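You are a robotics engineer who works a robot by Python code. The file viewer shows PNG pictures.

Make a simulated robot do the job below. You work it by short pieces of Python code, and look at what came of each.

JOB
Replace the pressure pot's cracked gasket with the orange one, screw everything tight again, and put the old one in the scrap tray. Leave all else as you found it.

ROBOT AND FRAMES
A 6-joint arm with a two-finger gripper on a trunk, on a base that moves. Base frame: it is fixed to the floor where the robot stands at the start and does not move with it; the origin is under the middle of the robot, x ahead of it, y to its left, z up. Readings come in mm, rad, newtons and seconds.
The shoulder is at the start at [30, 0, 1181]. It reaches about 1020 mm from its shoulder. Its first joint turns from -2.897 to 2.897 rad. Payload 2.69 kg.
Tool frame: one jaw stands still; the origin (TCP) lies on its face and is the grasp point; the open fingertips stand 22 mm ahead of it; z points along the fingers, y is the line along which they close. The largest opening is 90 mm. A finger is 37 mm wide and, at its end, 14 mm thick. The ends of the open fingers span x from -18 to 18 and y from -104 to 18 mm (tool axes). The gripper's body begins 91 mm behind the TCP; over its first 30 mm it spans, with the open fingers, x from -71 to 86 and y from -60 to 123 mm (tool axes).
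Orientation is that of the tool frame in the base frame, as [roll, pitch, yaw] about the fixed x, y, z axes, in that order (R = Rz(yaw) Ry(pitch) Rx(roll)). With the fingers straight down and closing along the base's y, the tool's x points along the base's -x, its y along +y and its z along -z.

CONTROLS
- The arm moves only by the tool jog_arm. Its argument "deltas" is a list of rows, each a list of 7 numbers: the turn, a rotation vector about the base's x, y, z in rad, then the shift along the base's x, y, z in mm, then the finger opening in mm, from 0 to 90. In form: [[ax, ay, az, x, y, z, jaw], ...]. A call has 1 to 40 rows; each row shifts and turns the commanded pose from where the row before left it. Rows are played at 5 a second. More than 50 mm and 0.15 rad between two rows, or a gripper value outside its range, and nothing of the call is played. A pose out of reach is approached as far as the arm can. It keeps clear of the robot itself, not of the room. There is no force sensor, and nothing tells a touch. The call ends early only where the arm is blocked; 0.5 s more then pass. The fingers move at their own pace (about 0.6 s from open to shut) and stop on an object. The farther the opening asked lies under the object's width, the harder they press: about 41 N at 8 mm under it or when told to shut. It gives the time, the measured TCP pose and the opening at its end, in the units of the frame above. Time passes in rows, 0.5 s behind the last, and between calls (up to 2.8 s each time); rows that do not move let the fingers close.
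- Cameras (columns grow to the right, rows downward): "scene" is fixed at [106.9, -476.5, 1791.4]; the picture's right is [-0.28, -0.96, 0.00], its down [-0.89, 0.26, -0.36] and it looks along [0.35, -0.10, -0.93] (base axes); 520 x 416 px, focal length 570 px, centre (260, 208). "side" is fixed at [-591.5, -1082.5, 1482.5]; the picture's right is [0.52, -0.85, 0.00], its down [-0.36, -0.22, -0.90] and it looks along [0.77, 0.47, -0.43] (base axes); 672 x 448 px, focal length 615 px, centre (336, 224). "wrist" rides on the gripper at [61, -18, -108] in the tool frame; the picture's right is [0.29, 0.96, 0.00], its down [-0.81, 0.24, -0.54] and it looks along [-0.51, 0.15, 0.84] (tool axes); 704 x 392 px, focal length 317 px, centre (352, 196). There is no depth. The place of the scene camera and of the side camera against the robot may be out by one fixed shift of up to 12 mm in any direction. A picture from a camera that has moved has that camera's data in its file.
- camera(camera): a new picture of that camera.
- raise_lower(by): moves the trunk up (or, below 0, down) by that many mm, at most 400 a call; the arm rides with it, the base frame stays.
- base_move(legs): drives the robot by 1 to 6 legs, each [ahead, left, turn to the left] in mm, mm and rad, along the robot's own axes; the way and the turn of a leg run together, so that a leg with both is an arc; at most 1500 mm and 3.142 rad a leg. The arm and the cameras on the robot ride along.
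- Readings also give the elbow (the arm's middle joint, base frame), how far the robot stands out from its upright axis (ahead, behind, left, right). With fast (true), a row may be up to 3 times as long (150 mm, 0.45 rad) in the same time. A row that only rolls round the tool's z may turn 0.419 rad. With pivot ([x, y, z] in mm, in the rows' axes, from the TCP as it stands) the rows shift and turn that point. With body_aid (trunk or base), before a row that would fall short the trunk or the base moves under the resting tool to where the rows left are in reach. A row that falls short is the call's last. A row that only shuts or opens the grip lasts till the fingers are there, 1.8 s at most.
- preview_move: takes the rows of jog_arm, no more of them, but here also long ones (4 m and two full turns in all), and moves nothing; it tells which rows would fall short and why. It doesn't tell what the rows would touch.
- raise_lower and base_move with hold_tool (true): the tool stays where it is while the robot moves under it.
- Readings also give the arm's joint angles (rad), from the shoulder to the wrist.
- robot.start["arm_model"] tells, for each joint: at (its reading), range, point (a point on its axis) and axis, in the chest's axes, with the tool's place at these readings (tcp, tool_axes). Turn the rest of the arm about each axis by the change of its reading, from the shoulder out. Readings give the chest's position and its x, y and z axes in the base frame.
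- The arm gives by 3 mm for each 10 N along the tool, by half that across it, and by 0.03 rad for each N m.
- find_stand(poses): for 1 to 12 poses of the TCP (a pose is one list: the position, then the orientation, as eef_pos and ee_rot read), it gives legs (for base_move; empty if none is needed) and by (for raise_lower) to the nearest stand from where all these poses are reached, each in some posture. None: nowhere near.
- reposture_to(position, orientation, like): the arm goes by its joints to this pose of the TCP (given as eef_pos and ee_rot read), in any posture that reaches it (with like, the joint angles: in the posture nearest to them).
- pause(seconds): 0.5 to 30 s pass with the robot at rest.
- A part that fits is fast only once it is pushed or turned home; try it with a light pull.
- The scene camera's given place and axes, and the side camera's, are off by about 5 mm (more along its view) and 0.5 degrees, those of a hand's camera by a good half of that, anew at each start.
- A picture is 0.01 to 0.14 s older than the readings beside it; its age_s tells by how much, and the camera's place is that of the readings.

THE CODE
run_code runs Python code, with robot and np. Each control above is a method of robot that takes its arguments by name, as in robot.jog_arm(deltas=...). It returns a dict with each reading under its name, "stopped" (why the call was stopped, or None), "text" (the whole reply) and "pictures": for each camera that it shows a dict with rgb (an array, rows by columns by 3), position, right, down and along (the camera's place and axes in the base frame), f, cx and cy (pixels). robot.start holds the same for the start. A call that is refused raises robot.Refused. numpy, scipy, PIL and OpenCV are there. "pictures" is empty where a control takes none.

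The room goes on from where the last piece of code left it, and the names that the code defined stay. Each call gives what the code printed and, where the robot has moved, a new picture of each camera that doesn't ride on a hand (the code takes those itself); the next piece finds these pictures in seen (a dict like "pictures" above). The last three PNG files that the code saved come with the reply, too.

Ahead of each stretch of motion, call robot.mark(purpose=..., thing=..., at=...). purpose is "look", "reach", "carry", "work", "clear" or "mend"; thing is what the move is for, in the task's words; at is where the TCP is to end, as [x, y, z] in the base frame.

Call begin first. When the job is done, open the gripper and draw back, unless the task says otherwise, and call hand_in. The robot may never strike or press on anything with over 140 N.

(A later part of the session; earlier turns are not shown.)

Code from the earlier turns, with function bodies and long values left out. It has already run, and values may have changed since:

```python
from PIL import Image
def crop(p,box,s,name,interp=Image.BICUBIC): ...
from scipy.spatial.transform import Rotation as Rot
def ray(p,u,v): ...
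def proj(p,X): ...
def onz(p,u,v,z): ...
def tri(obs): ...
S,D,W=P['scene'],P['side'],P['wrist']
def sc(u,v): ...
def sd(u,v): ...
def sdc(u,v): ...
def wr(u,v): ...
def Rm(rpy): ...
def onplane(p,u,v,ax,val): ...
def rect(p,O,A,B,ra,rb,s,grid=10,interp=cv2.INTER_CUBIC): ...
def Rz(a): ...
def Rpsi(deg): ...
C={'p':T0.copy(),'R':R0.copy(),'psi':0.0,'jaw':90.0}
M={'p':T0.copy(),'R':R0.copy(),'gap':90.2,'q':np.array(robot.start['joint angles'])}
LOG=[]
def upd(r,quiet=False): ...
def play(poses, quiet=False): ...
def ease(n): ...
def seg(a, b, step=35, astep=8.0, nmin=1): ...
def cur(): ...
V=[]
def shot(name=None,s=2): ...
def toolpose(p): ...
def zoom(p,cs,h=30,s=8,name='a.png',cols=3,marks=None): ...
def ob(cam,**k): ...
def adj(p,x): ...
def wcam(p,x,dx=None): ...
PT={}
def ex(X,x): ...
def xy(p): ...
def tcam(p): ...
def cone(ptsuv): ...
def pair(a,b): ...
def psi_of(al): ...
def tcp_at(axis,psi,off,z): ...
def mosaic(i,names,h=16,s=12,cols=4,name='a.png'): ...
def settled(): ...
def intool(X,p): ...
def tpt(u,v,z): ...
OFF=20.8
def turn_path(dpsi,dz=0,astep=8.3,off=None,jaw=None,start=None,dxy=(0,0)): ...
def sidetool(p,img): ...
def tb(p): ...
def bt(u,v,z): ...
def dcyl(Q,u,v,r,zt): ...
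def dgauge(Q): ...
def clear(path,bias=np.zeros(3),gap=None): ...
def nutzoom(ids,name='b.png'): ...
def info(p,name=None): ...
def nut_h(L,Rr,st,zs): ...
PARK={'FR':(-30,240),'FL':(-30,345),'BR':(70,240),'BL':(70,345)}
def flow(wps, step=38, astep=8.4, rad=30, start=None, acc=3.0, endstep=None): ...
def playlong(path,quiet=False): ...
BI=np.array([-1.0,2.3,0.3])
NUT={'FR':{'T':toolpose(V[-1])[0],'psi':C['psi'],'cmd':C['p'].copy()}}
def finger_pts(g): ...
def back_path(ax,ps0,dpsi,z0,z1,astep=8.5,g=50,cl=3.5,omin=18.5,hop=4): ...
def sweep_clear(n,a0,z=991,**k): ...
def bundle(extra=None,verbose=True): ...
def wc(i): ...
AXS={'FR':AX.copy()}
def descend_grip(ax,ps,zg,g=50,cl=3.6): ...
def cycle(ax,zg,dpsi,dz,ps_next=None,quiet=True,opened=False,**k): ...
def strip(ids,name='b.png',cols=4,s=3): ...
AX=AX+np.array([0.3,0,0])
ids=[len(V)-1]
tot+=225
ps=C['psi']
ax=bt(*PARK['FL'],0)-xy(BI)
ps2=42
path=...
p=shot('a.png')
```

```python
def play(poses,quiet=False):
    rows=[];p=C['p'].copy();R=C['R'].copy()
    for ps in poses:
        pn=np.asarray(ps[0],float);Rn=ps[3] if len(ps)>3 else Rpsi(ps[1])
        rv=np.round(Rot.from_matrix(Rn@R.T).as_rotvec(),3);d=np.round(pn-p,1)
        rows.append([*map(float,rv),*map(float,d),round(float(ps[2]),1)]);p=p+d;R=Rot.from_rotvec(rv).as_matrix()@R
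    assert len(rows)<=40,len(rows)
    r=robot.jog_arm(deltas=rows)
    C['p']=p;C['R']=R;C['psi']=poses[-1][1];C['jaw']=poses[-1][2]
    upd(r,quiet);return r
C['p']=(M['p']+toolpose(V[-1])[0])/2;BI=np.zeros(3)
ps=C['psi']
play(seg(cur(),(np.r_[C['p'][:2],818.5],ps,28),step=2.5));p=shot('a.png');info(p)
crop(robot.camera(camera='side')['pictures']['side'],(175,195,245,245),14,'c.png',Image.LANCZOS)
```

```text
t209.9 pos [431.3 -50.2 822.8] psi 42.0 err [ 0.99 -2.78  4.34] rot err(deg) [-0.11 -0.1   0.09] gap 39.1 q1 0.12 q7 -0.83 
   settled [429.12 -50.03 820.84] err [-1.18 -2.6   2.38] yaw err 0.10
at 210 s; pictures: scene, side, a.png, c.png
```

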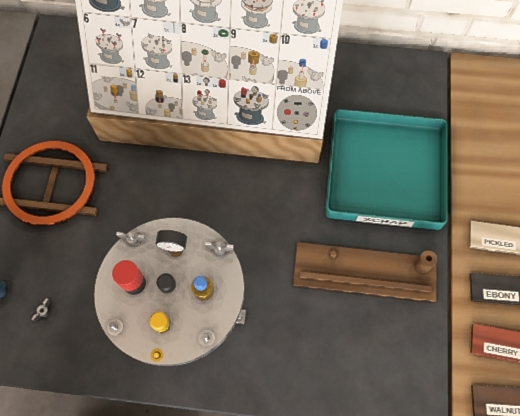

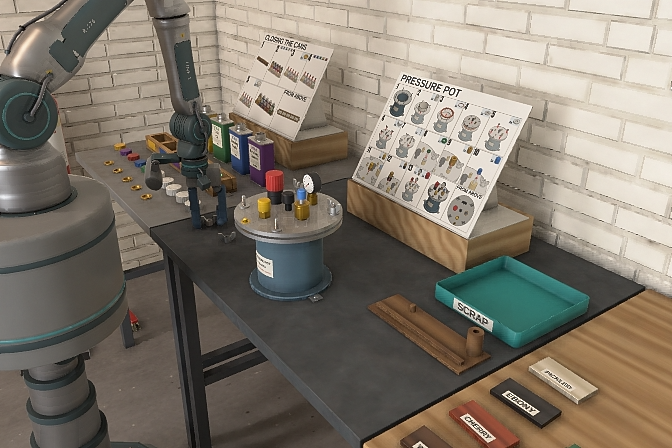

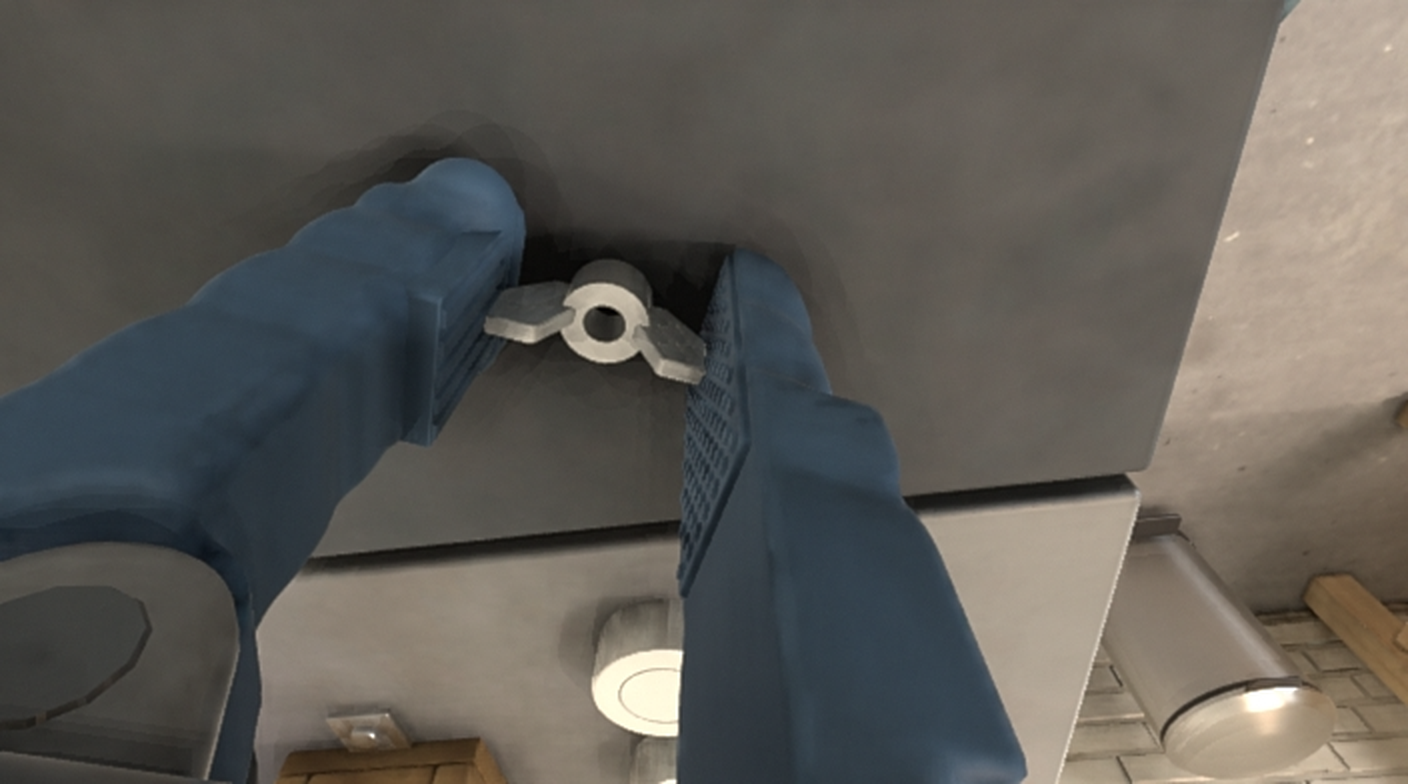

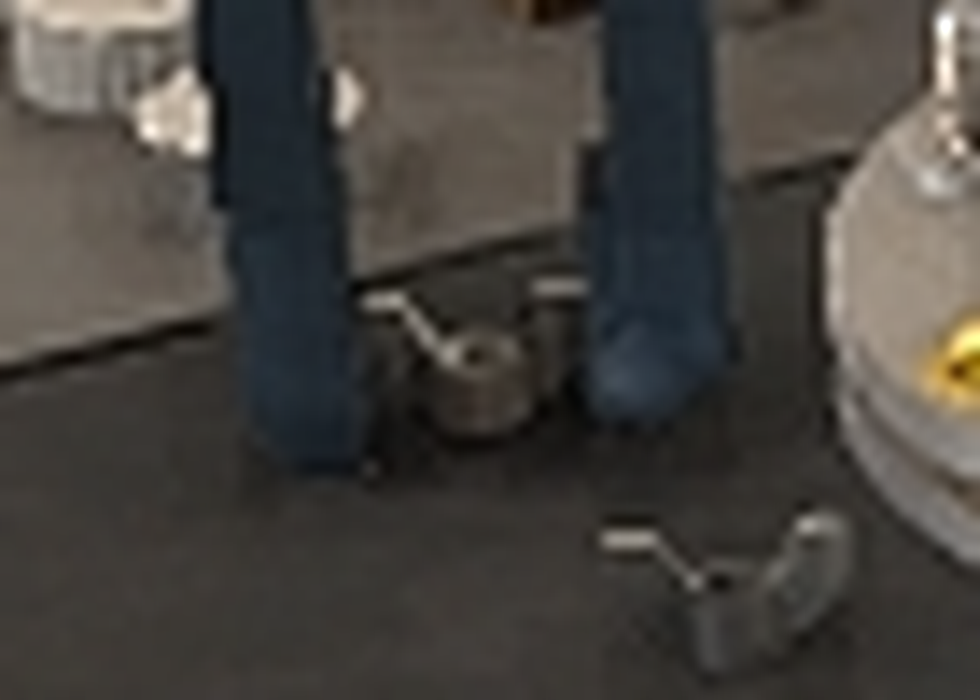

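```python
NUT['FL']={'T':toolpose(V[-1])[0],'psi':C['psi'],'cmd':C['p'].copy()}
robot.mark(purpose='clear',thing='front left wing nut',at=list(map(float,C['p']+[0,0,35])))
y=C['R'][:,1];p0=C['p']+[0,0,2.0]
play([(p0,ps,43),(p0,ps,43),(p0+y*1.5,ps,50),(p0+y*3.5+[0,0,2],ps,50),(p0+y*3.5+[0,0,12],ps,50),(p0+y*3.5+[0,0,32],ps,50)]);p=shot('b.png');info(p);NUT['FL']['view']=len(V)-1
```

```text
t211.6 pos [429.7 -47.8 857. ] psi 42.0 err [ 1.69 -2.98  4.54] rot err(deg) [-0.14  0.11 -0.08] gap 50.4 q1 0.12 q7 -0.84 
   settled [428.07 -48.28 855.34] err [ 0.06 -3.46  2.87] yaw err 0.08
at 212 s; pictures: scene, side, b.png
```

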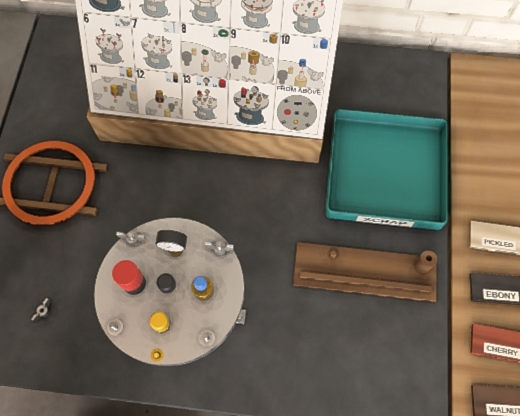

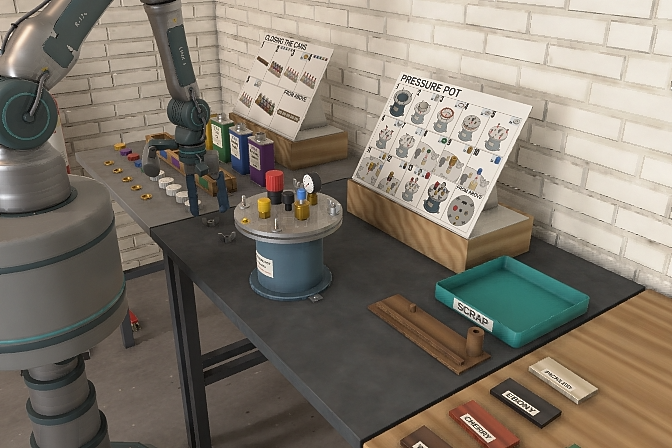

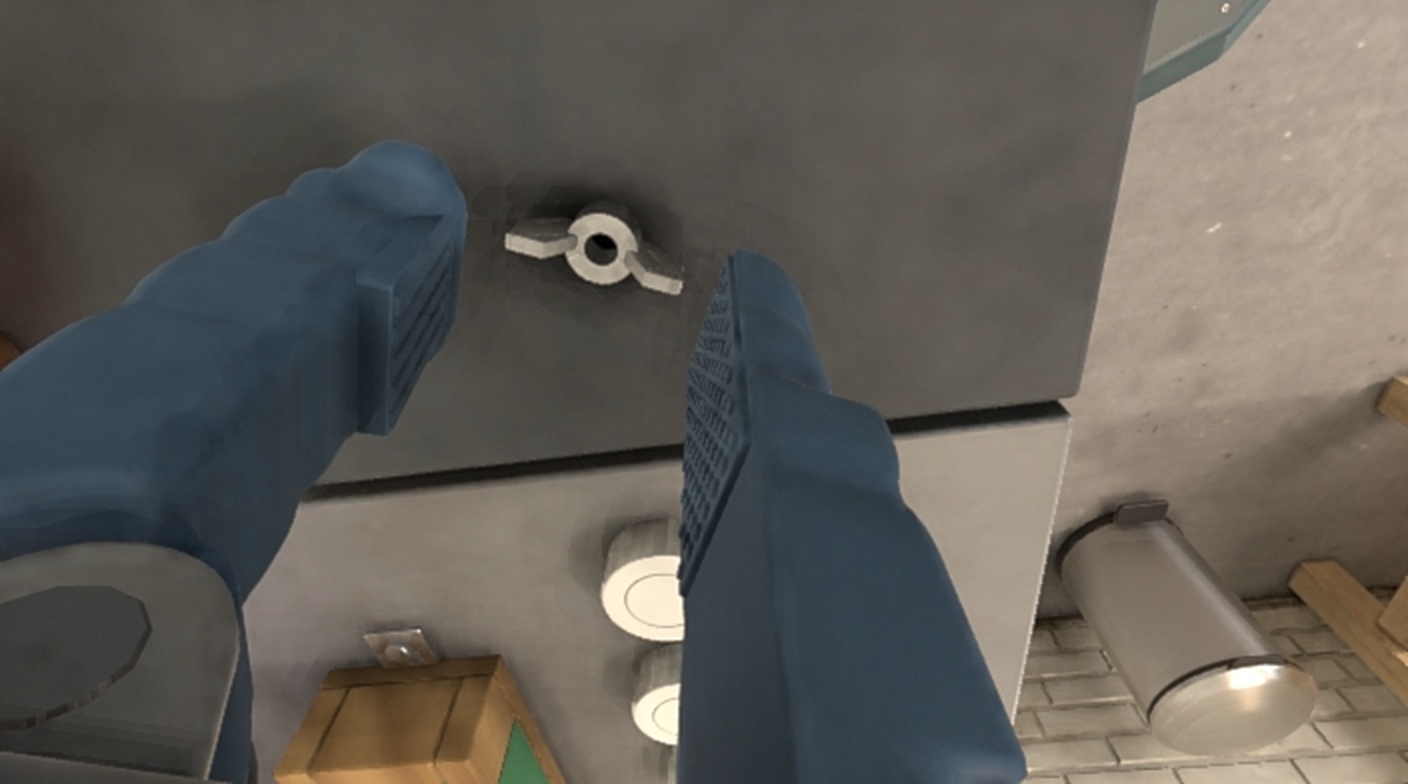

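```python
p=shot();NUT['FL']['view']=len(V)-1
nutzoom([NUT['FR']['view'],len(V)-1])
C['p']=C['p']+np.array([0.5,-3.1,3.3])
ps2=psi_of(-90)
robot.mark(purpose='reach',thing='back right wing nut',at=list(map(float,tcp_at(PT['sBR'],ps2,OFF,991))))
path=flow([(np.r_[C['p'][:2],960],C['psi'],50),(tcp_at(bt(0,215,0),20,OFF,1078),20,50),(tcp_at(bt(60,-50,0),ps2,OFF,1078),ps2,50),(tcp_at(PT['sBR'],ps2,24,1050),ps2,50),(tcp_at(PT['sBR'],ps2,23,1030),ps2,50)],rad=[50,60,15,10],endstep=6)
print(len(path),clear(path))
play(path);p=shot('a.png');info(p,'sBR')
mosaic(len(V)-1,['sBR','BRa','BRb','blue'],name='c.png')
```

```text
19 {'gland': 36.5, 'blue': 42.3, 'red': 29.5, 'yel': 94.3, 'gauge': 1.9, 'knob': 46.7}
t216.6 pos [ 379.7 -458.8 1031. ] psi -22.7 err [-0.51  1.22  1.04] rot err(deg) [0.04 0.04 0.14] gap 50.4 q1 0.92 q7 -0.52 
   settled [ 379.27 -457.23 1029.35] err [-0.94  2.8  -0.61] yaw err 0.16 [ -1.95 -25.29  42.99]
{'sBR': array([304.09, 127.13]), 'BRa': array([335.28, 137.27]), 'BRb': array([270.93, 118.97]), 'blue': array([383.91, -20.63])}
at 217 s; pictures: scene, side, b.png, a.png, c.png
```

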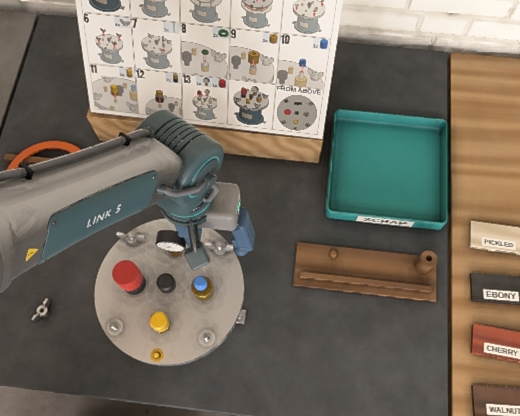

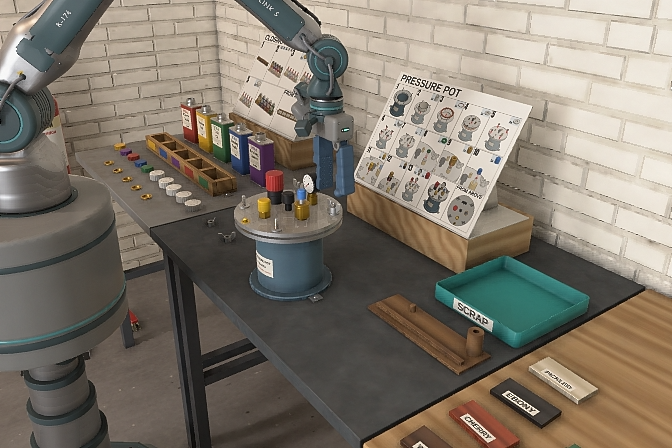

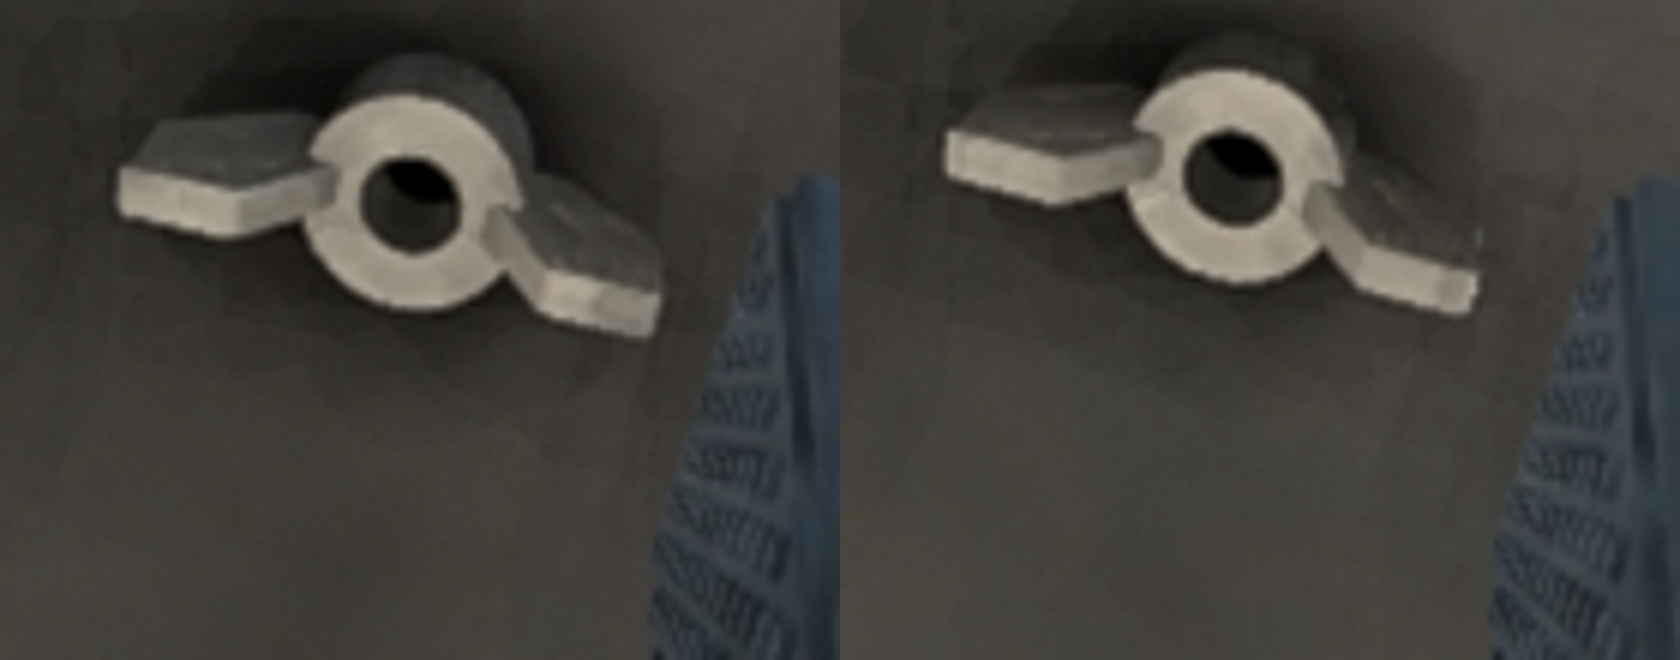

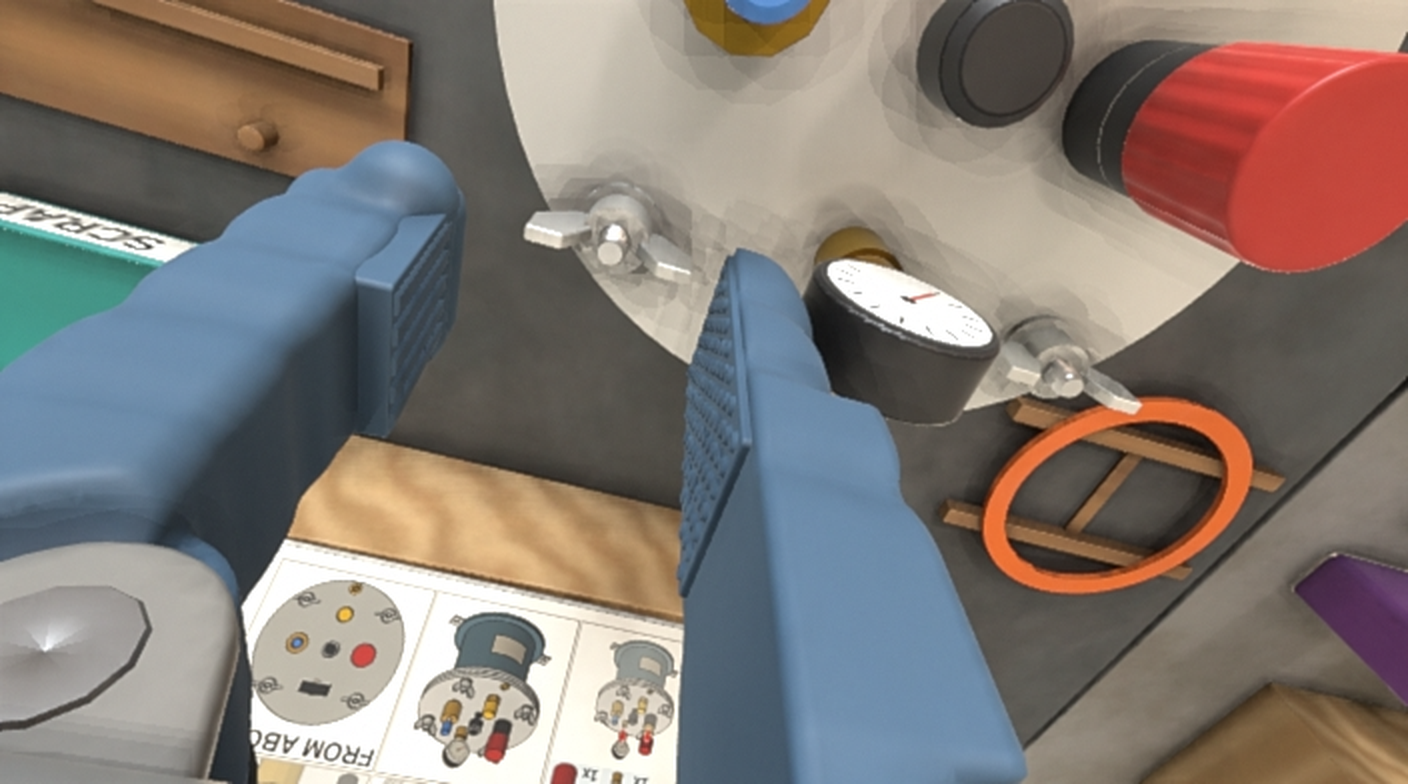

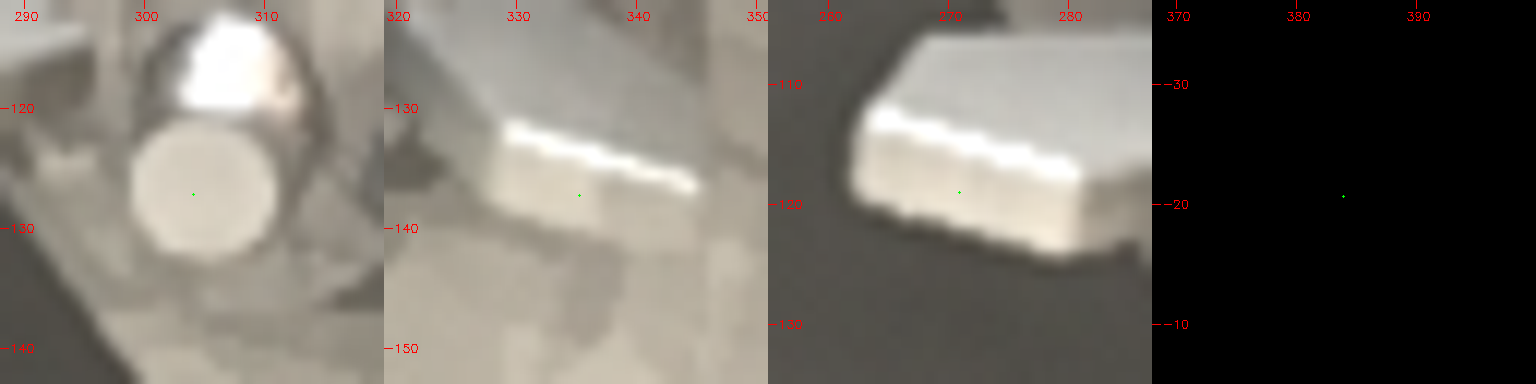

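```python
i=len(V)-1
mosaic(i,['hub','knob','sBL','BLb','peg','h1'],h=24,s=10,cols=3,name='c.png')
now=robot.camera(camera='side')['pictures']['side']['rgb'];nows=robot.camera(camera='scene')['pictures']['scene']['rgb']
f=lambda im,b,s:np.array(Image.fromarray(im).crop(b).resize(((b[2]-b[0])*s,(b[3]-b[1])*s),Image.LANCZOS))
Image.fromarray(np.vstack([np.hstack([f(D['rgb'],(285,160,355,220),11),f(now,(285,160,355,220),11)]),np.hstack([f(S['rgb'],(145,215,215,270),11),f(nows,(145,215,215,270),11)])])).save('a.png')
print(tpt(305,127,intool(PT['sBR'],V[i])[2]))
```

```text
{'hub': array([453.51, 149.76]), 'knob': array([504.91,  31.15]), 'sBL': array([535.77, 193.87]), 'BLb': array([512.26, 186.33]), 'peg': array([127.16,  69.86]), 'h1': array([200.76, 104.  ])}
[ -1.76 -24.88  42.99]
at 217 s; pictures: c.png, a.png
```

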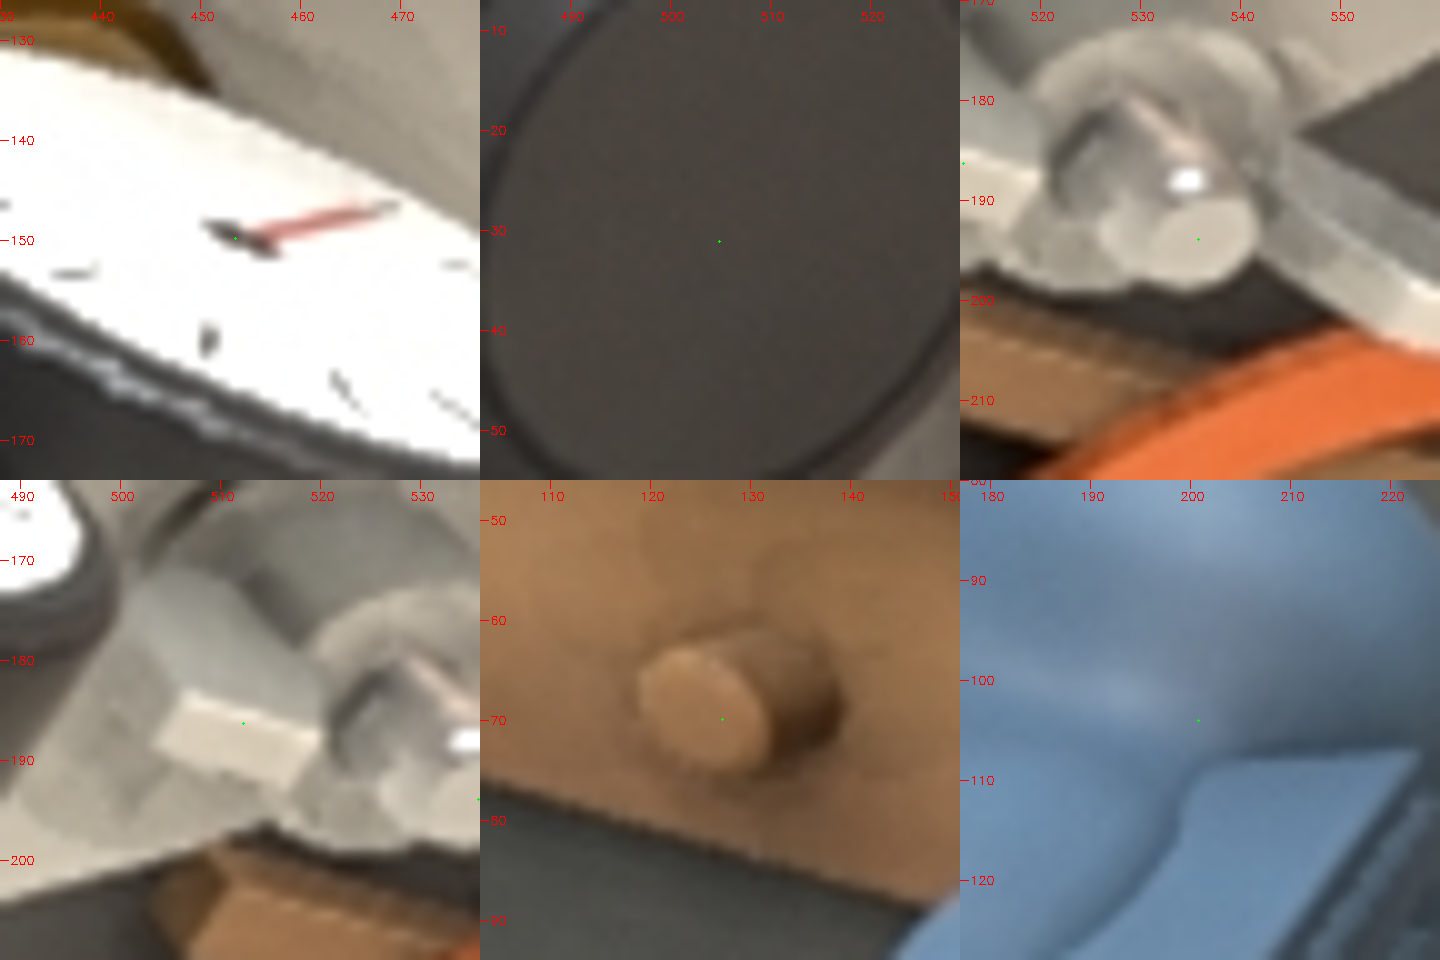

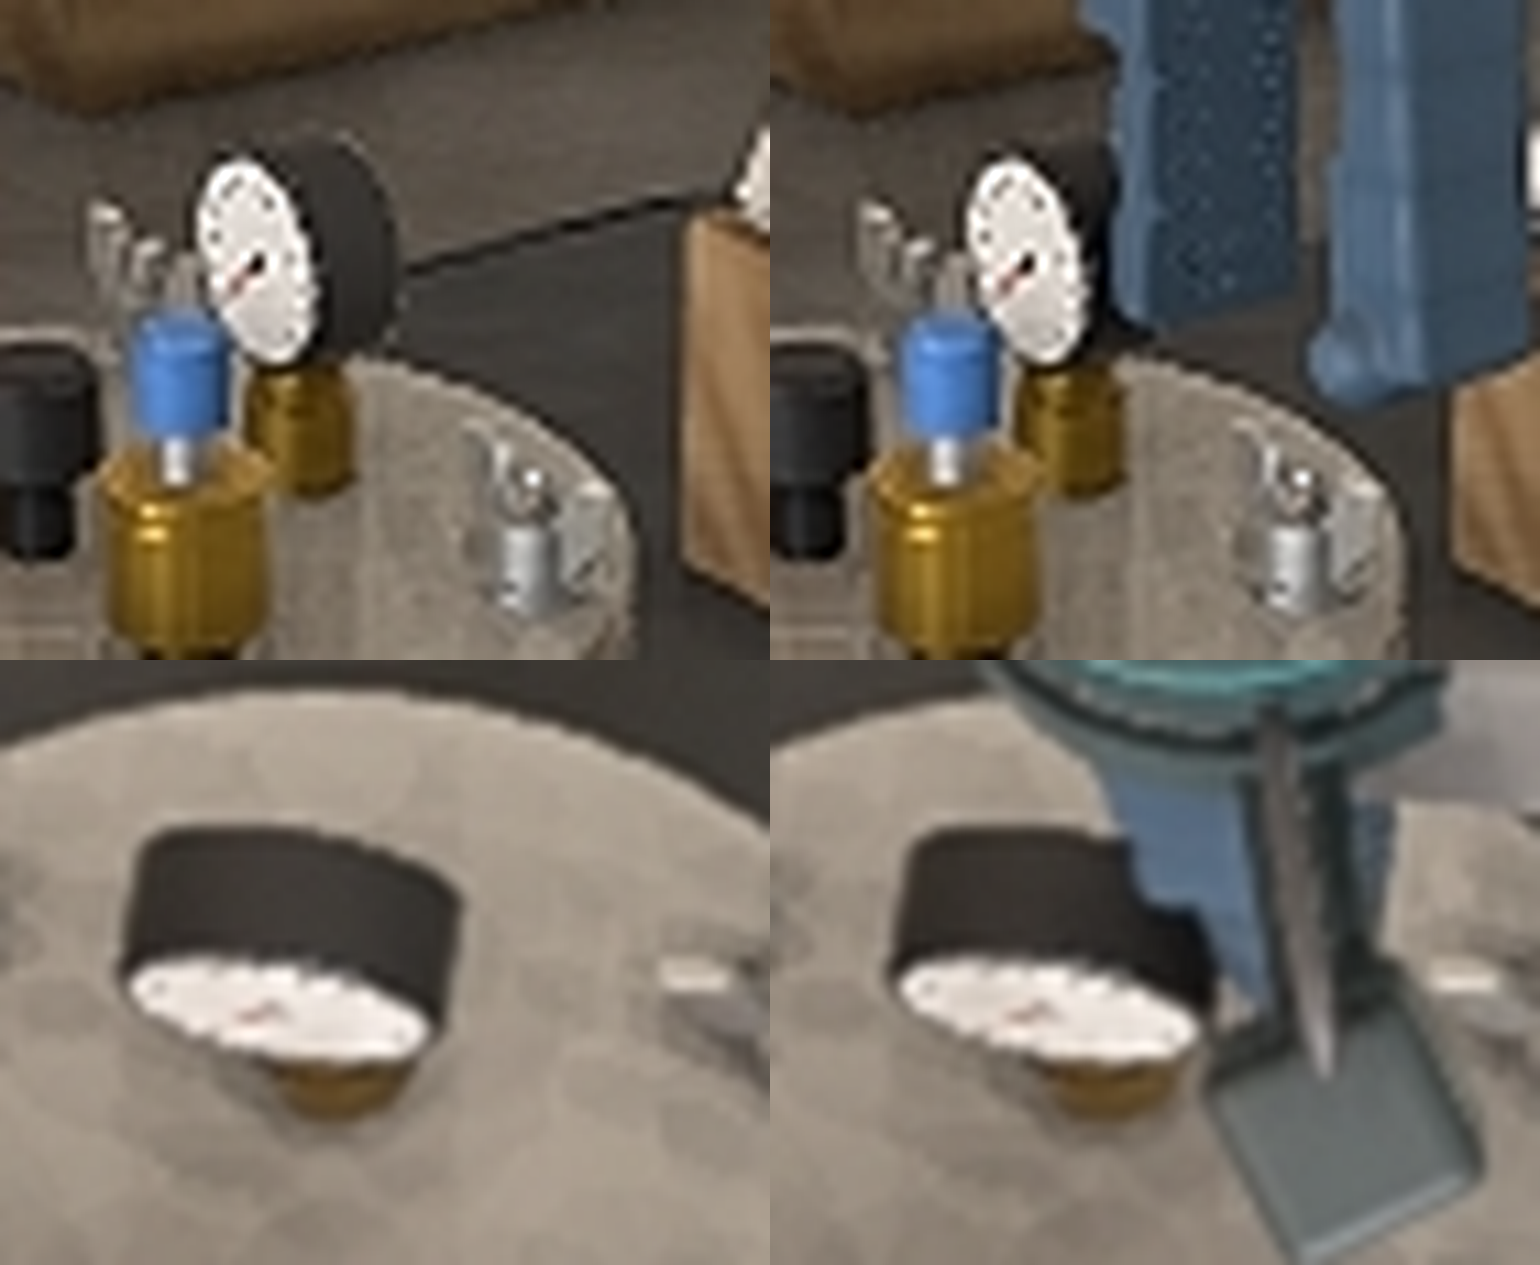

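```python
ob(i,sBR=(305,127),BRa=(336.6,136.8),BRb=(271.5,118.2),hub=(454.2,149.8),sBL=(535.6,194.3),BLb=(511.5,188),knob=(505.5,29.5,0.8),peg=(125.3,69,0.7))
s=bundle(ex,verbose=False)
ps=C['psi'];t=tpt(305,127,43)
AX=C['p']+C['R']@np.array([t[0]+0.4,t[1]+0.3,0]);print(AX,PT['sBR']-AX)
a=(tcp_at(AX,ps,22.6,1027),ps,48)
play([a]+seg(a,(tcp_at(AX,ps,22.6,1012),ps,48),step=7));p=shot('a.png');info(p,'sBR')
mosaic(len(V)-1,['sBR','BRa','hub'],h=24,s=10,cols=3,name='c.png')
```

```text
[ 372.04 -483.27 1029.96] [ -0.69   2.19 -43.57]
t217.7 pos [ 379.4 -461.8 1013.5] psi -22.7 err [-1.41  0.62  1.54] rot err(deg) [ 0.09 -0.16  0.14] gap 48.2 q1 0.92 q7 -0.53 
   settled [ 379.11 -460.88 1010.62] err [-1.69  1.55 -1.34] yaw err 0.22 [ -0.48 -21.72  24.16]
{'sBR': array([307.14, 140.9 ]), 'BRa': array([342.35, 151.71]), 'hub': array([476.3, 168.9])}
at 218 s; pictures: scene, side, a.png, c.png
```

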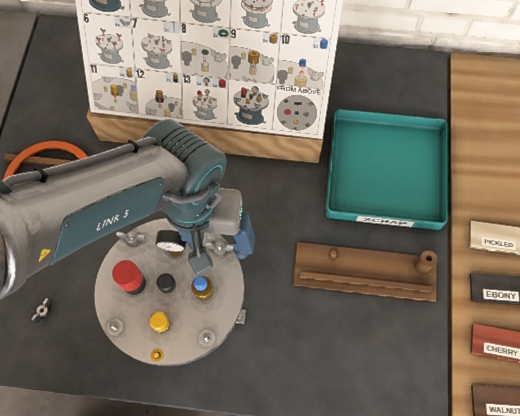

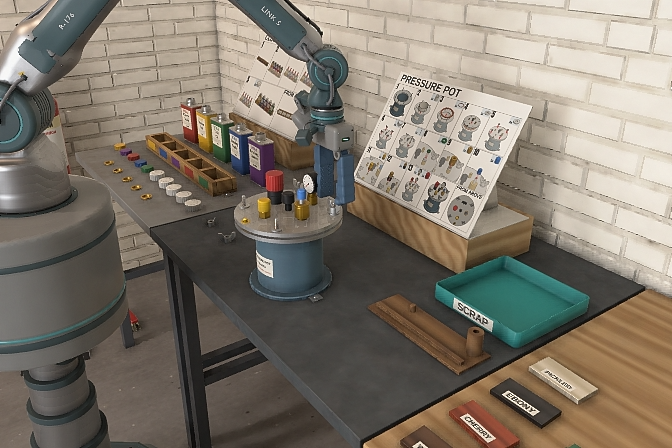

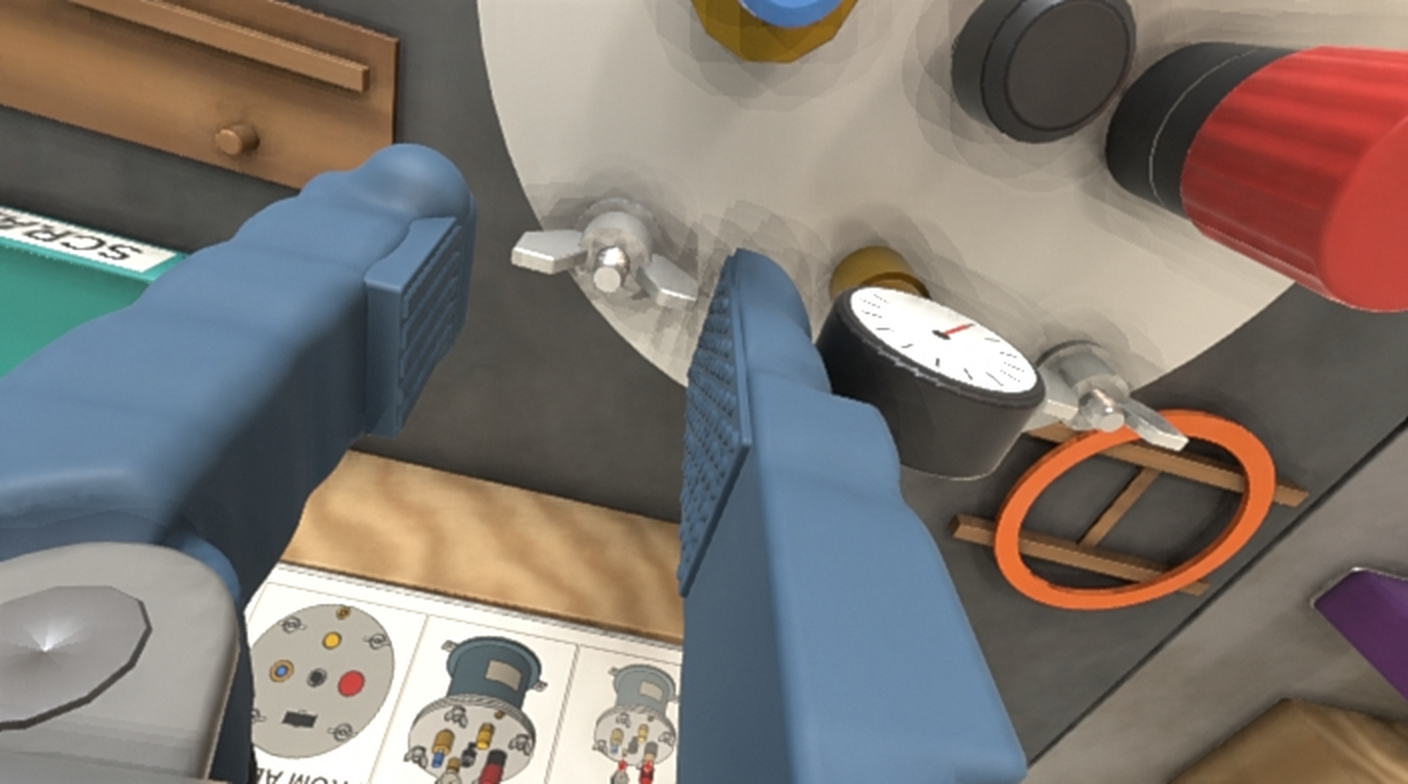

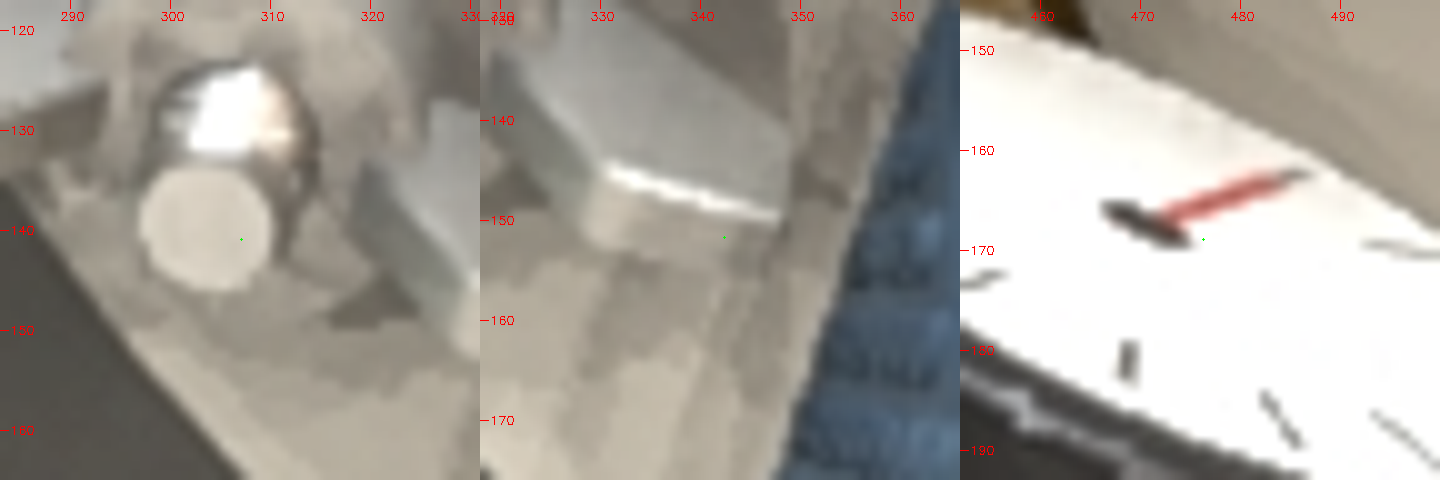

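```python
i=len(V)-1
t=tpt(303.6,139.8,24.5);print(t)
AX=C['p']+C['R']@np.array([t[0],t[1],0]);print(AX)
zg=992
path=seg(cur(),(tcp_at(AX,ps,22.3,zg),ps,48),step=7)+[(tcp_at(AX,ps,OFF,zg),ps,44),(tcp_at(AX,ps,OFF,zg),ps,28)]
play(path);p=shot();info(p,'sBR');assert 39.5<M['gap']<41.5
robot.mark(purpose='work',thing='back right wing nut',at=list(map(float,tcp_at(PT['sBR'],ps+115,OFF,992))))
path=turn_path(115,dz=0.4,astep=7.5);print(clear(path,PT['sBR']*[1,1,0]-xy(AX),gap=40.3))
play(path);p=shot('a.png');info(p,'sBR')
nutzoom([len(V)-2,len(V)-1])
```

```text
[ -0.59 -23.37  24.5 ]
[ 372.32 -484.2  1011.96]
t219.4 pos [ 380.9 -464.5  990.8] psi -22.7 err [ 0.59  0.52 -1.16] rot err(deg) [-0.02  0.19  0.14] gap 40.5 q1 0.92 q7 -0.53 
   settled [ 378.41 -463.29  991.01] err [-1.9   1.73 -0.95] yaw err 0.17 [ -0.32 -19.15   4.58]
{'gland': 12.2, 'blue': 14.8, 'red': 74.2, 'yel': 85.9, 'gauge': 3.9, 'knob': 41.4}
t223.1 pos [ 351.1 -482.5  993.5] psi 92.3 err [-0.41  2.52  1.14] rot err(deg) [ 0.4  -0.02  0.2 ] gap 40.5 q1 0.99 q7 -2.61 
   settled [ 351.15 -481.31  991.1 ] err [-0.36  3.72 -1.26] yaw err 0.28 [  0.71 -20.19   4.68]
at 223 s; pictures: scene, side, a.png, b.png
```

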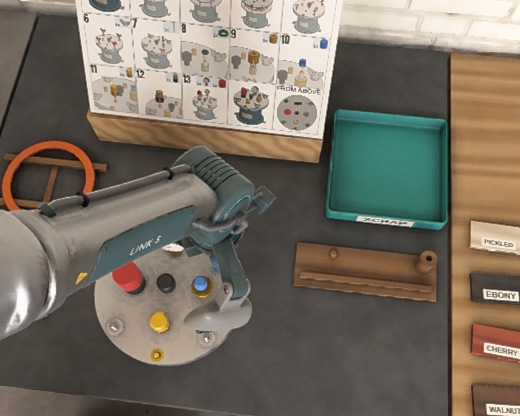

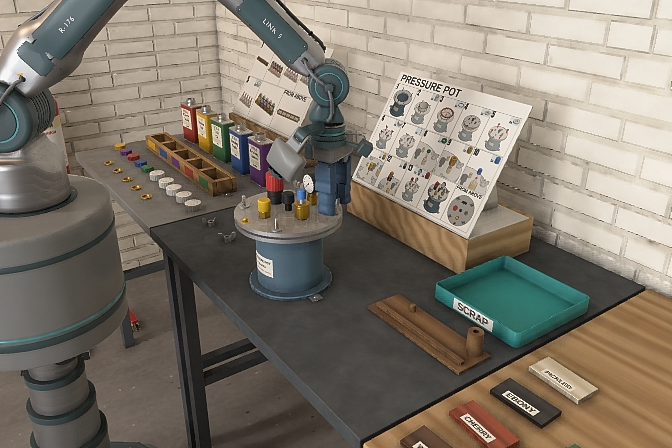

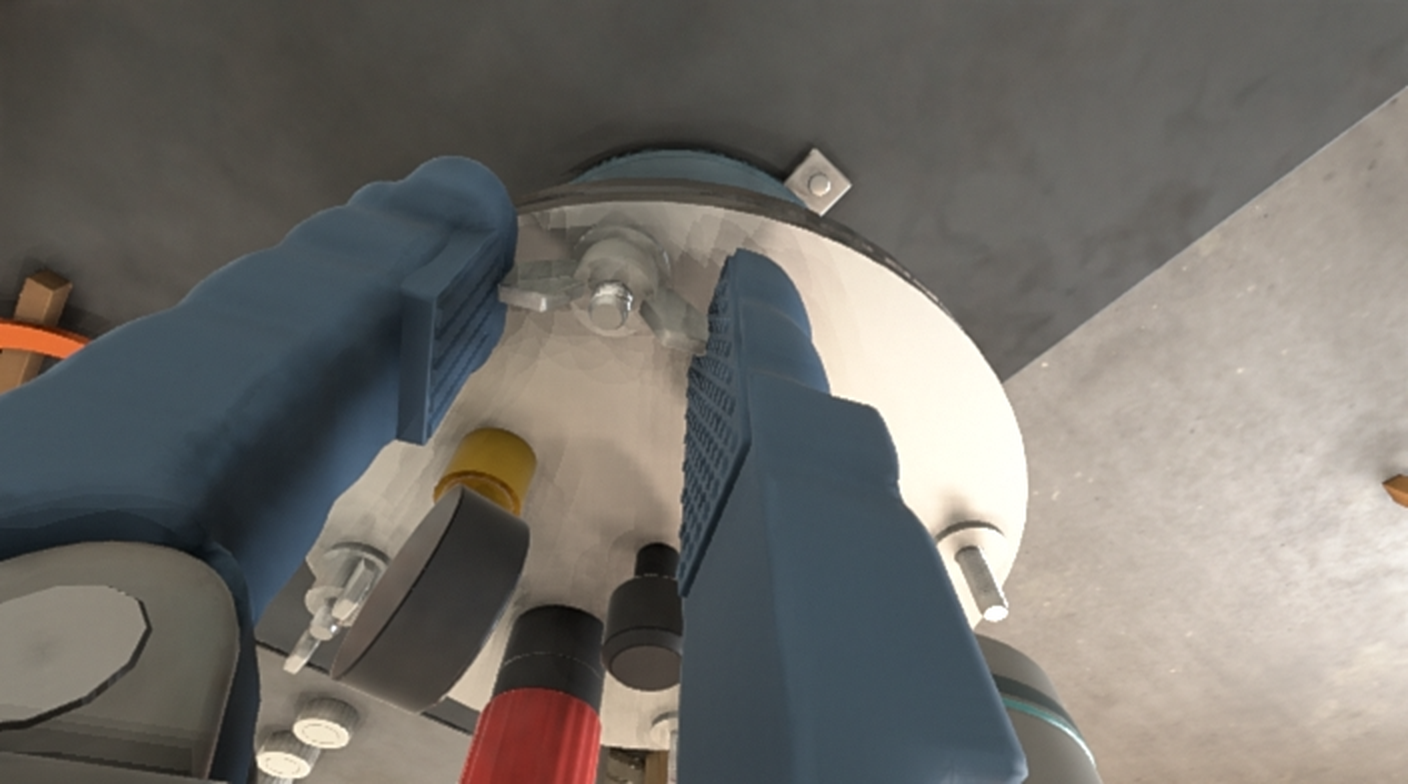

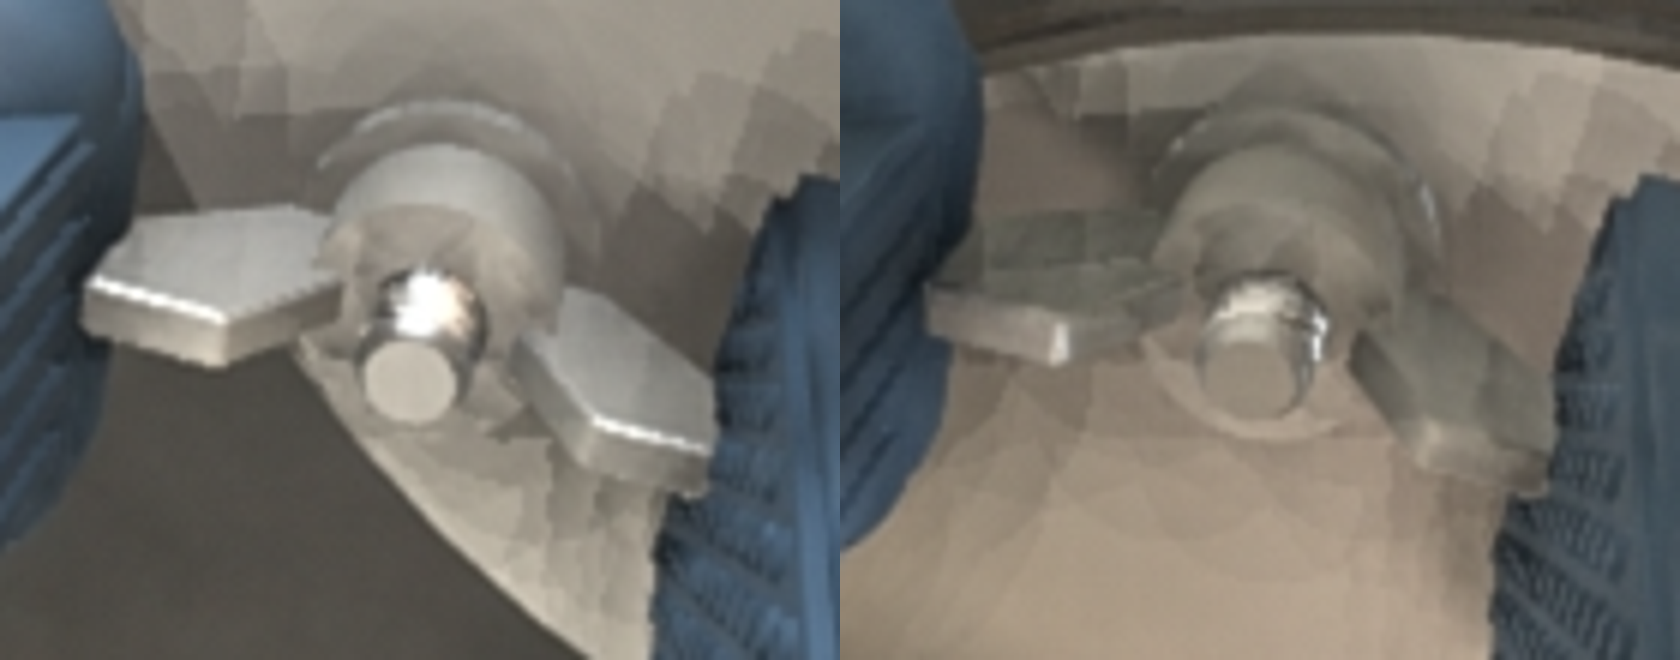

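```python
AX=AX+np.array([0,0.3,0]);AXS['BR']=AX.copy()
print(clear(back_path(AX,C['psi'],-180,992.4,992.4,astep=4),xy(PT['sBR']-AX)))
ids=[len(V)-1];tot=115;zb=-0.5
for k in range(2):
    ez,_=cycle(AX,991.5+tot/288-zb,180,0.6);ids.append(len(V)-1);tot+=180;zb=0.6*zb+0.4*ez
strip(ids);shot('a.png');print(tot,zb)
```

```text
{'gland': 9.5, 'blue': 11.9, 'red': 76.3, 'yel': 85.0, 'gauge': 4.6, 'knob': 42.6}
t234 grip err [-1.31 -1.78  0.34] gap 40.5 | end err [-0.51  6.22 -0.06] settled [-1.21  3.65 -1.86] z 991.1 yaw 0.20 0.30 gap 40.5
t245 grip err [-2.21  0.62  1.34] gap 40.5 | end err [-0.61  4.02  0.94] settled [-0.17  2.71 -1.55] z 992.2 yaw 0.43 0.54 gap 40.5
475 -0.5332807577036965
at 245 s; pictures: scene, side, b.png, a.png
```

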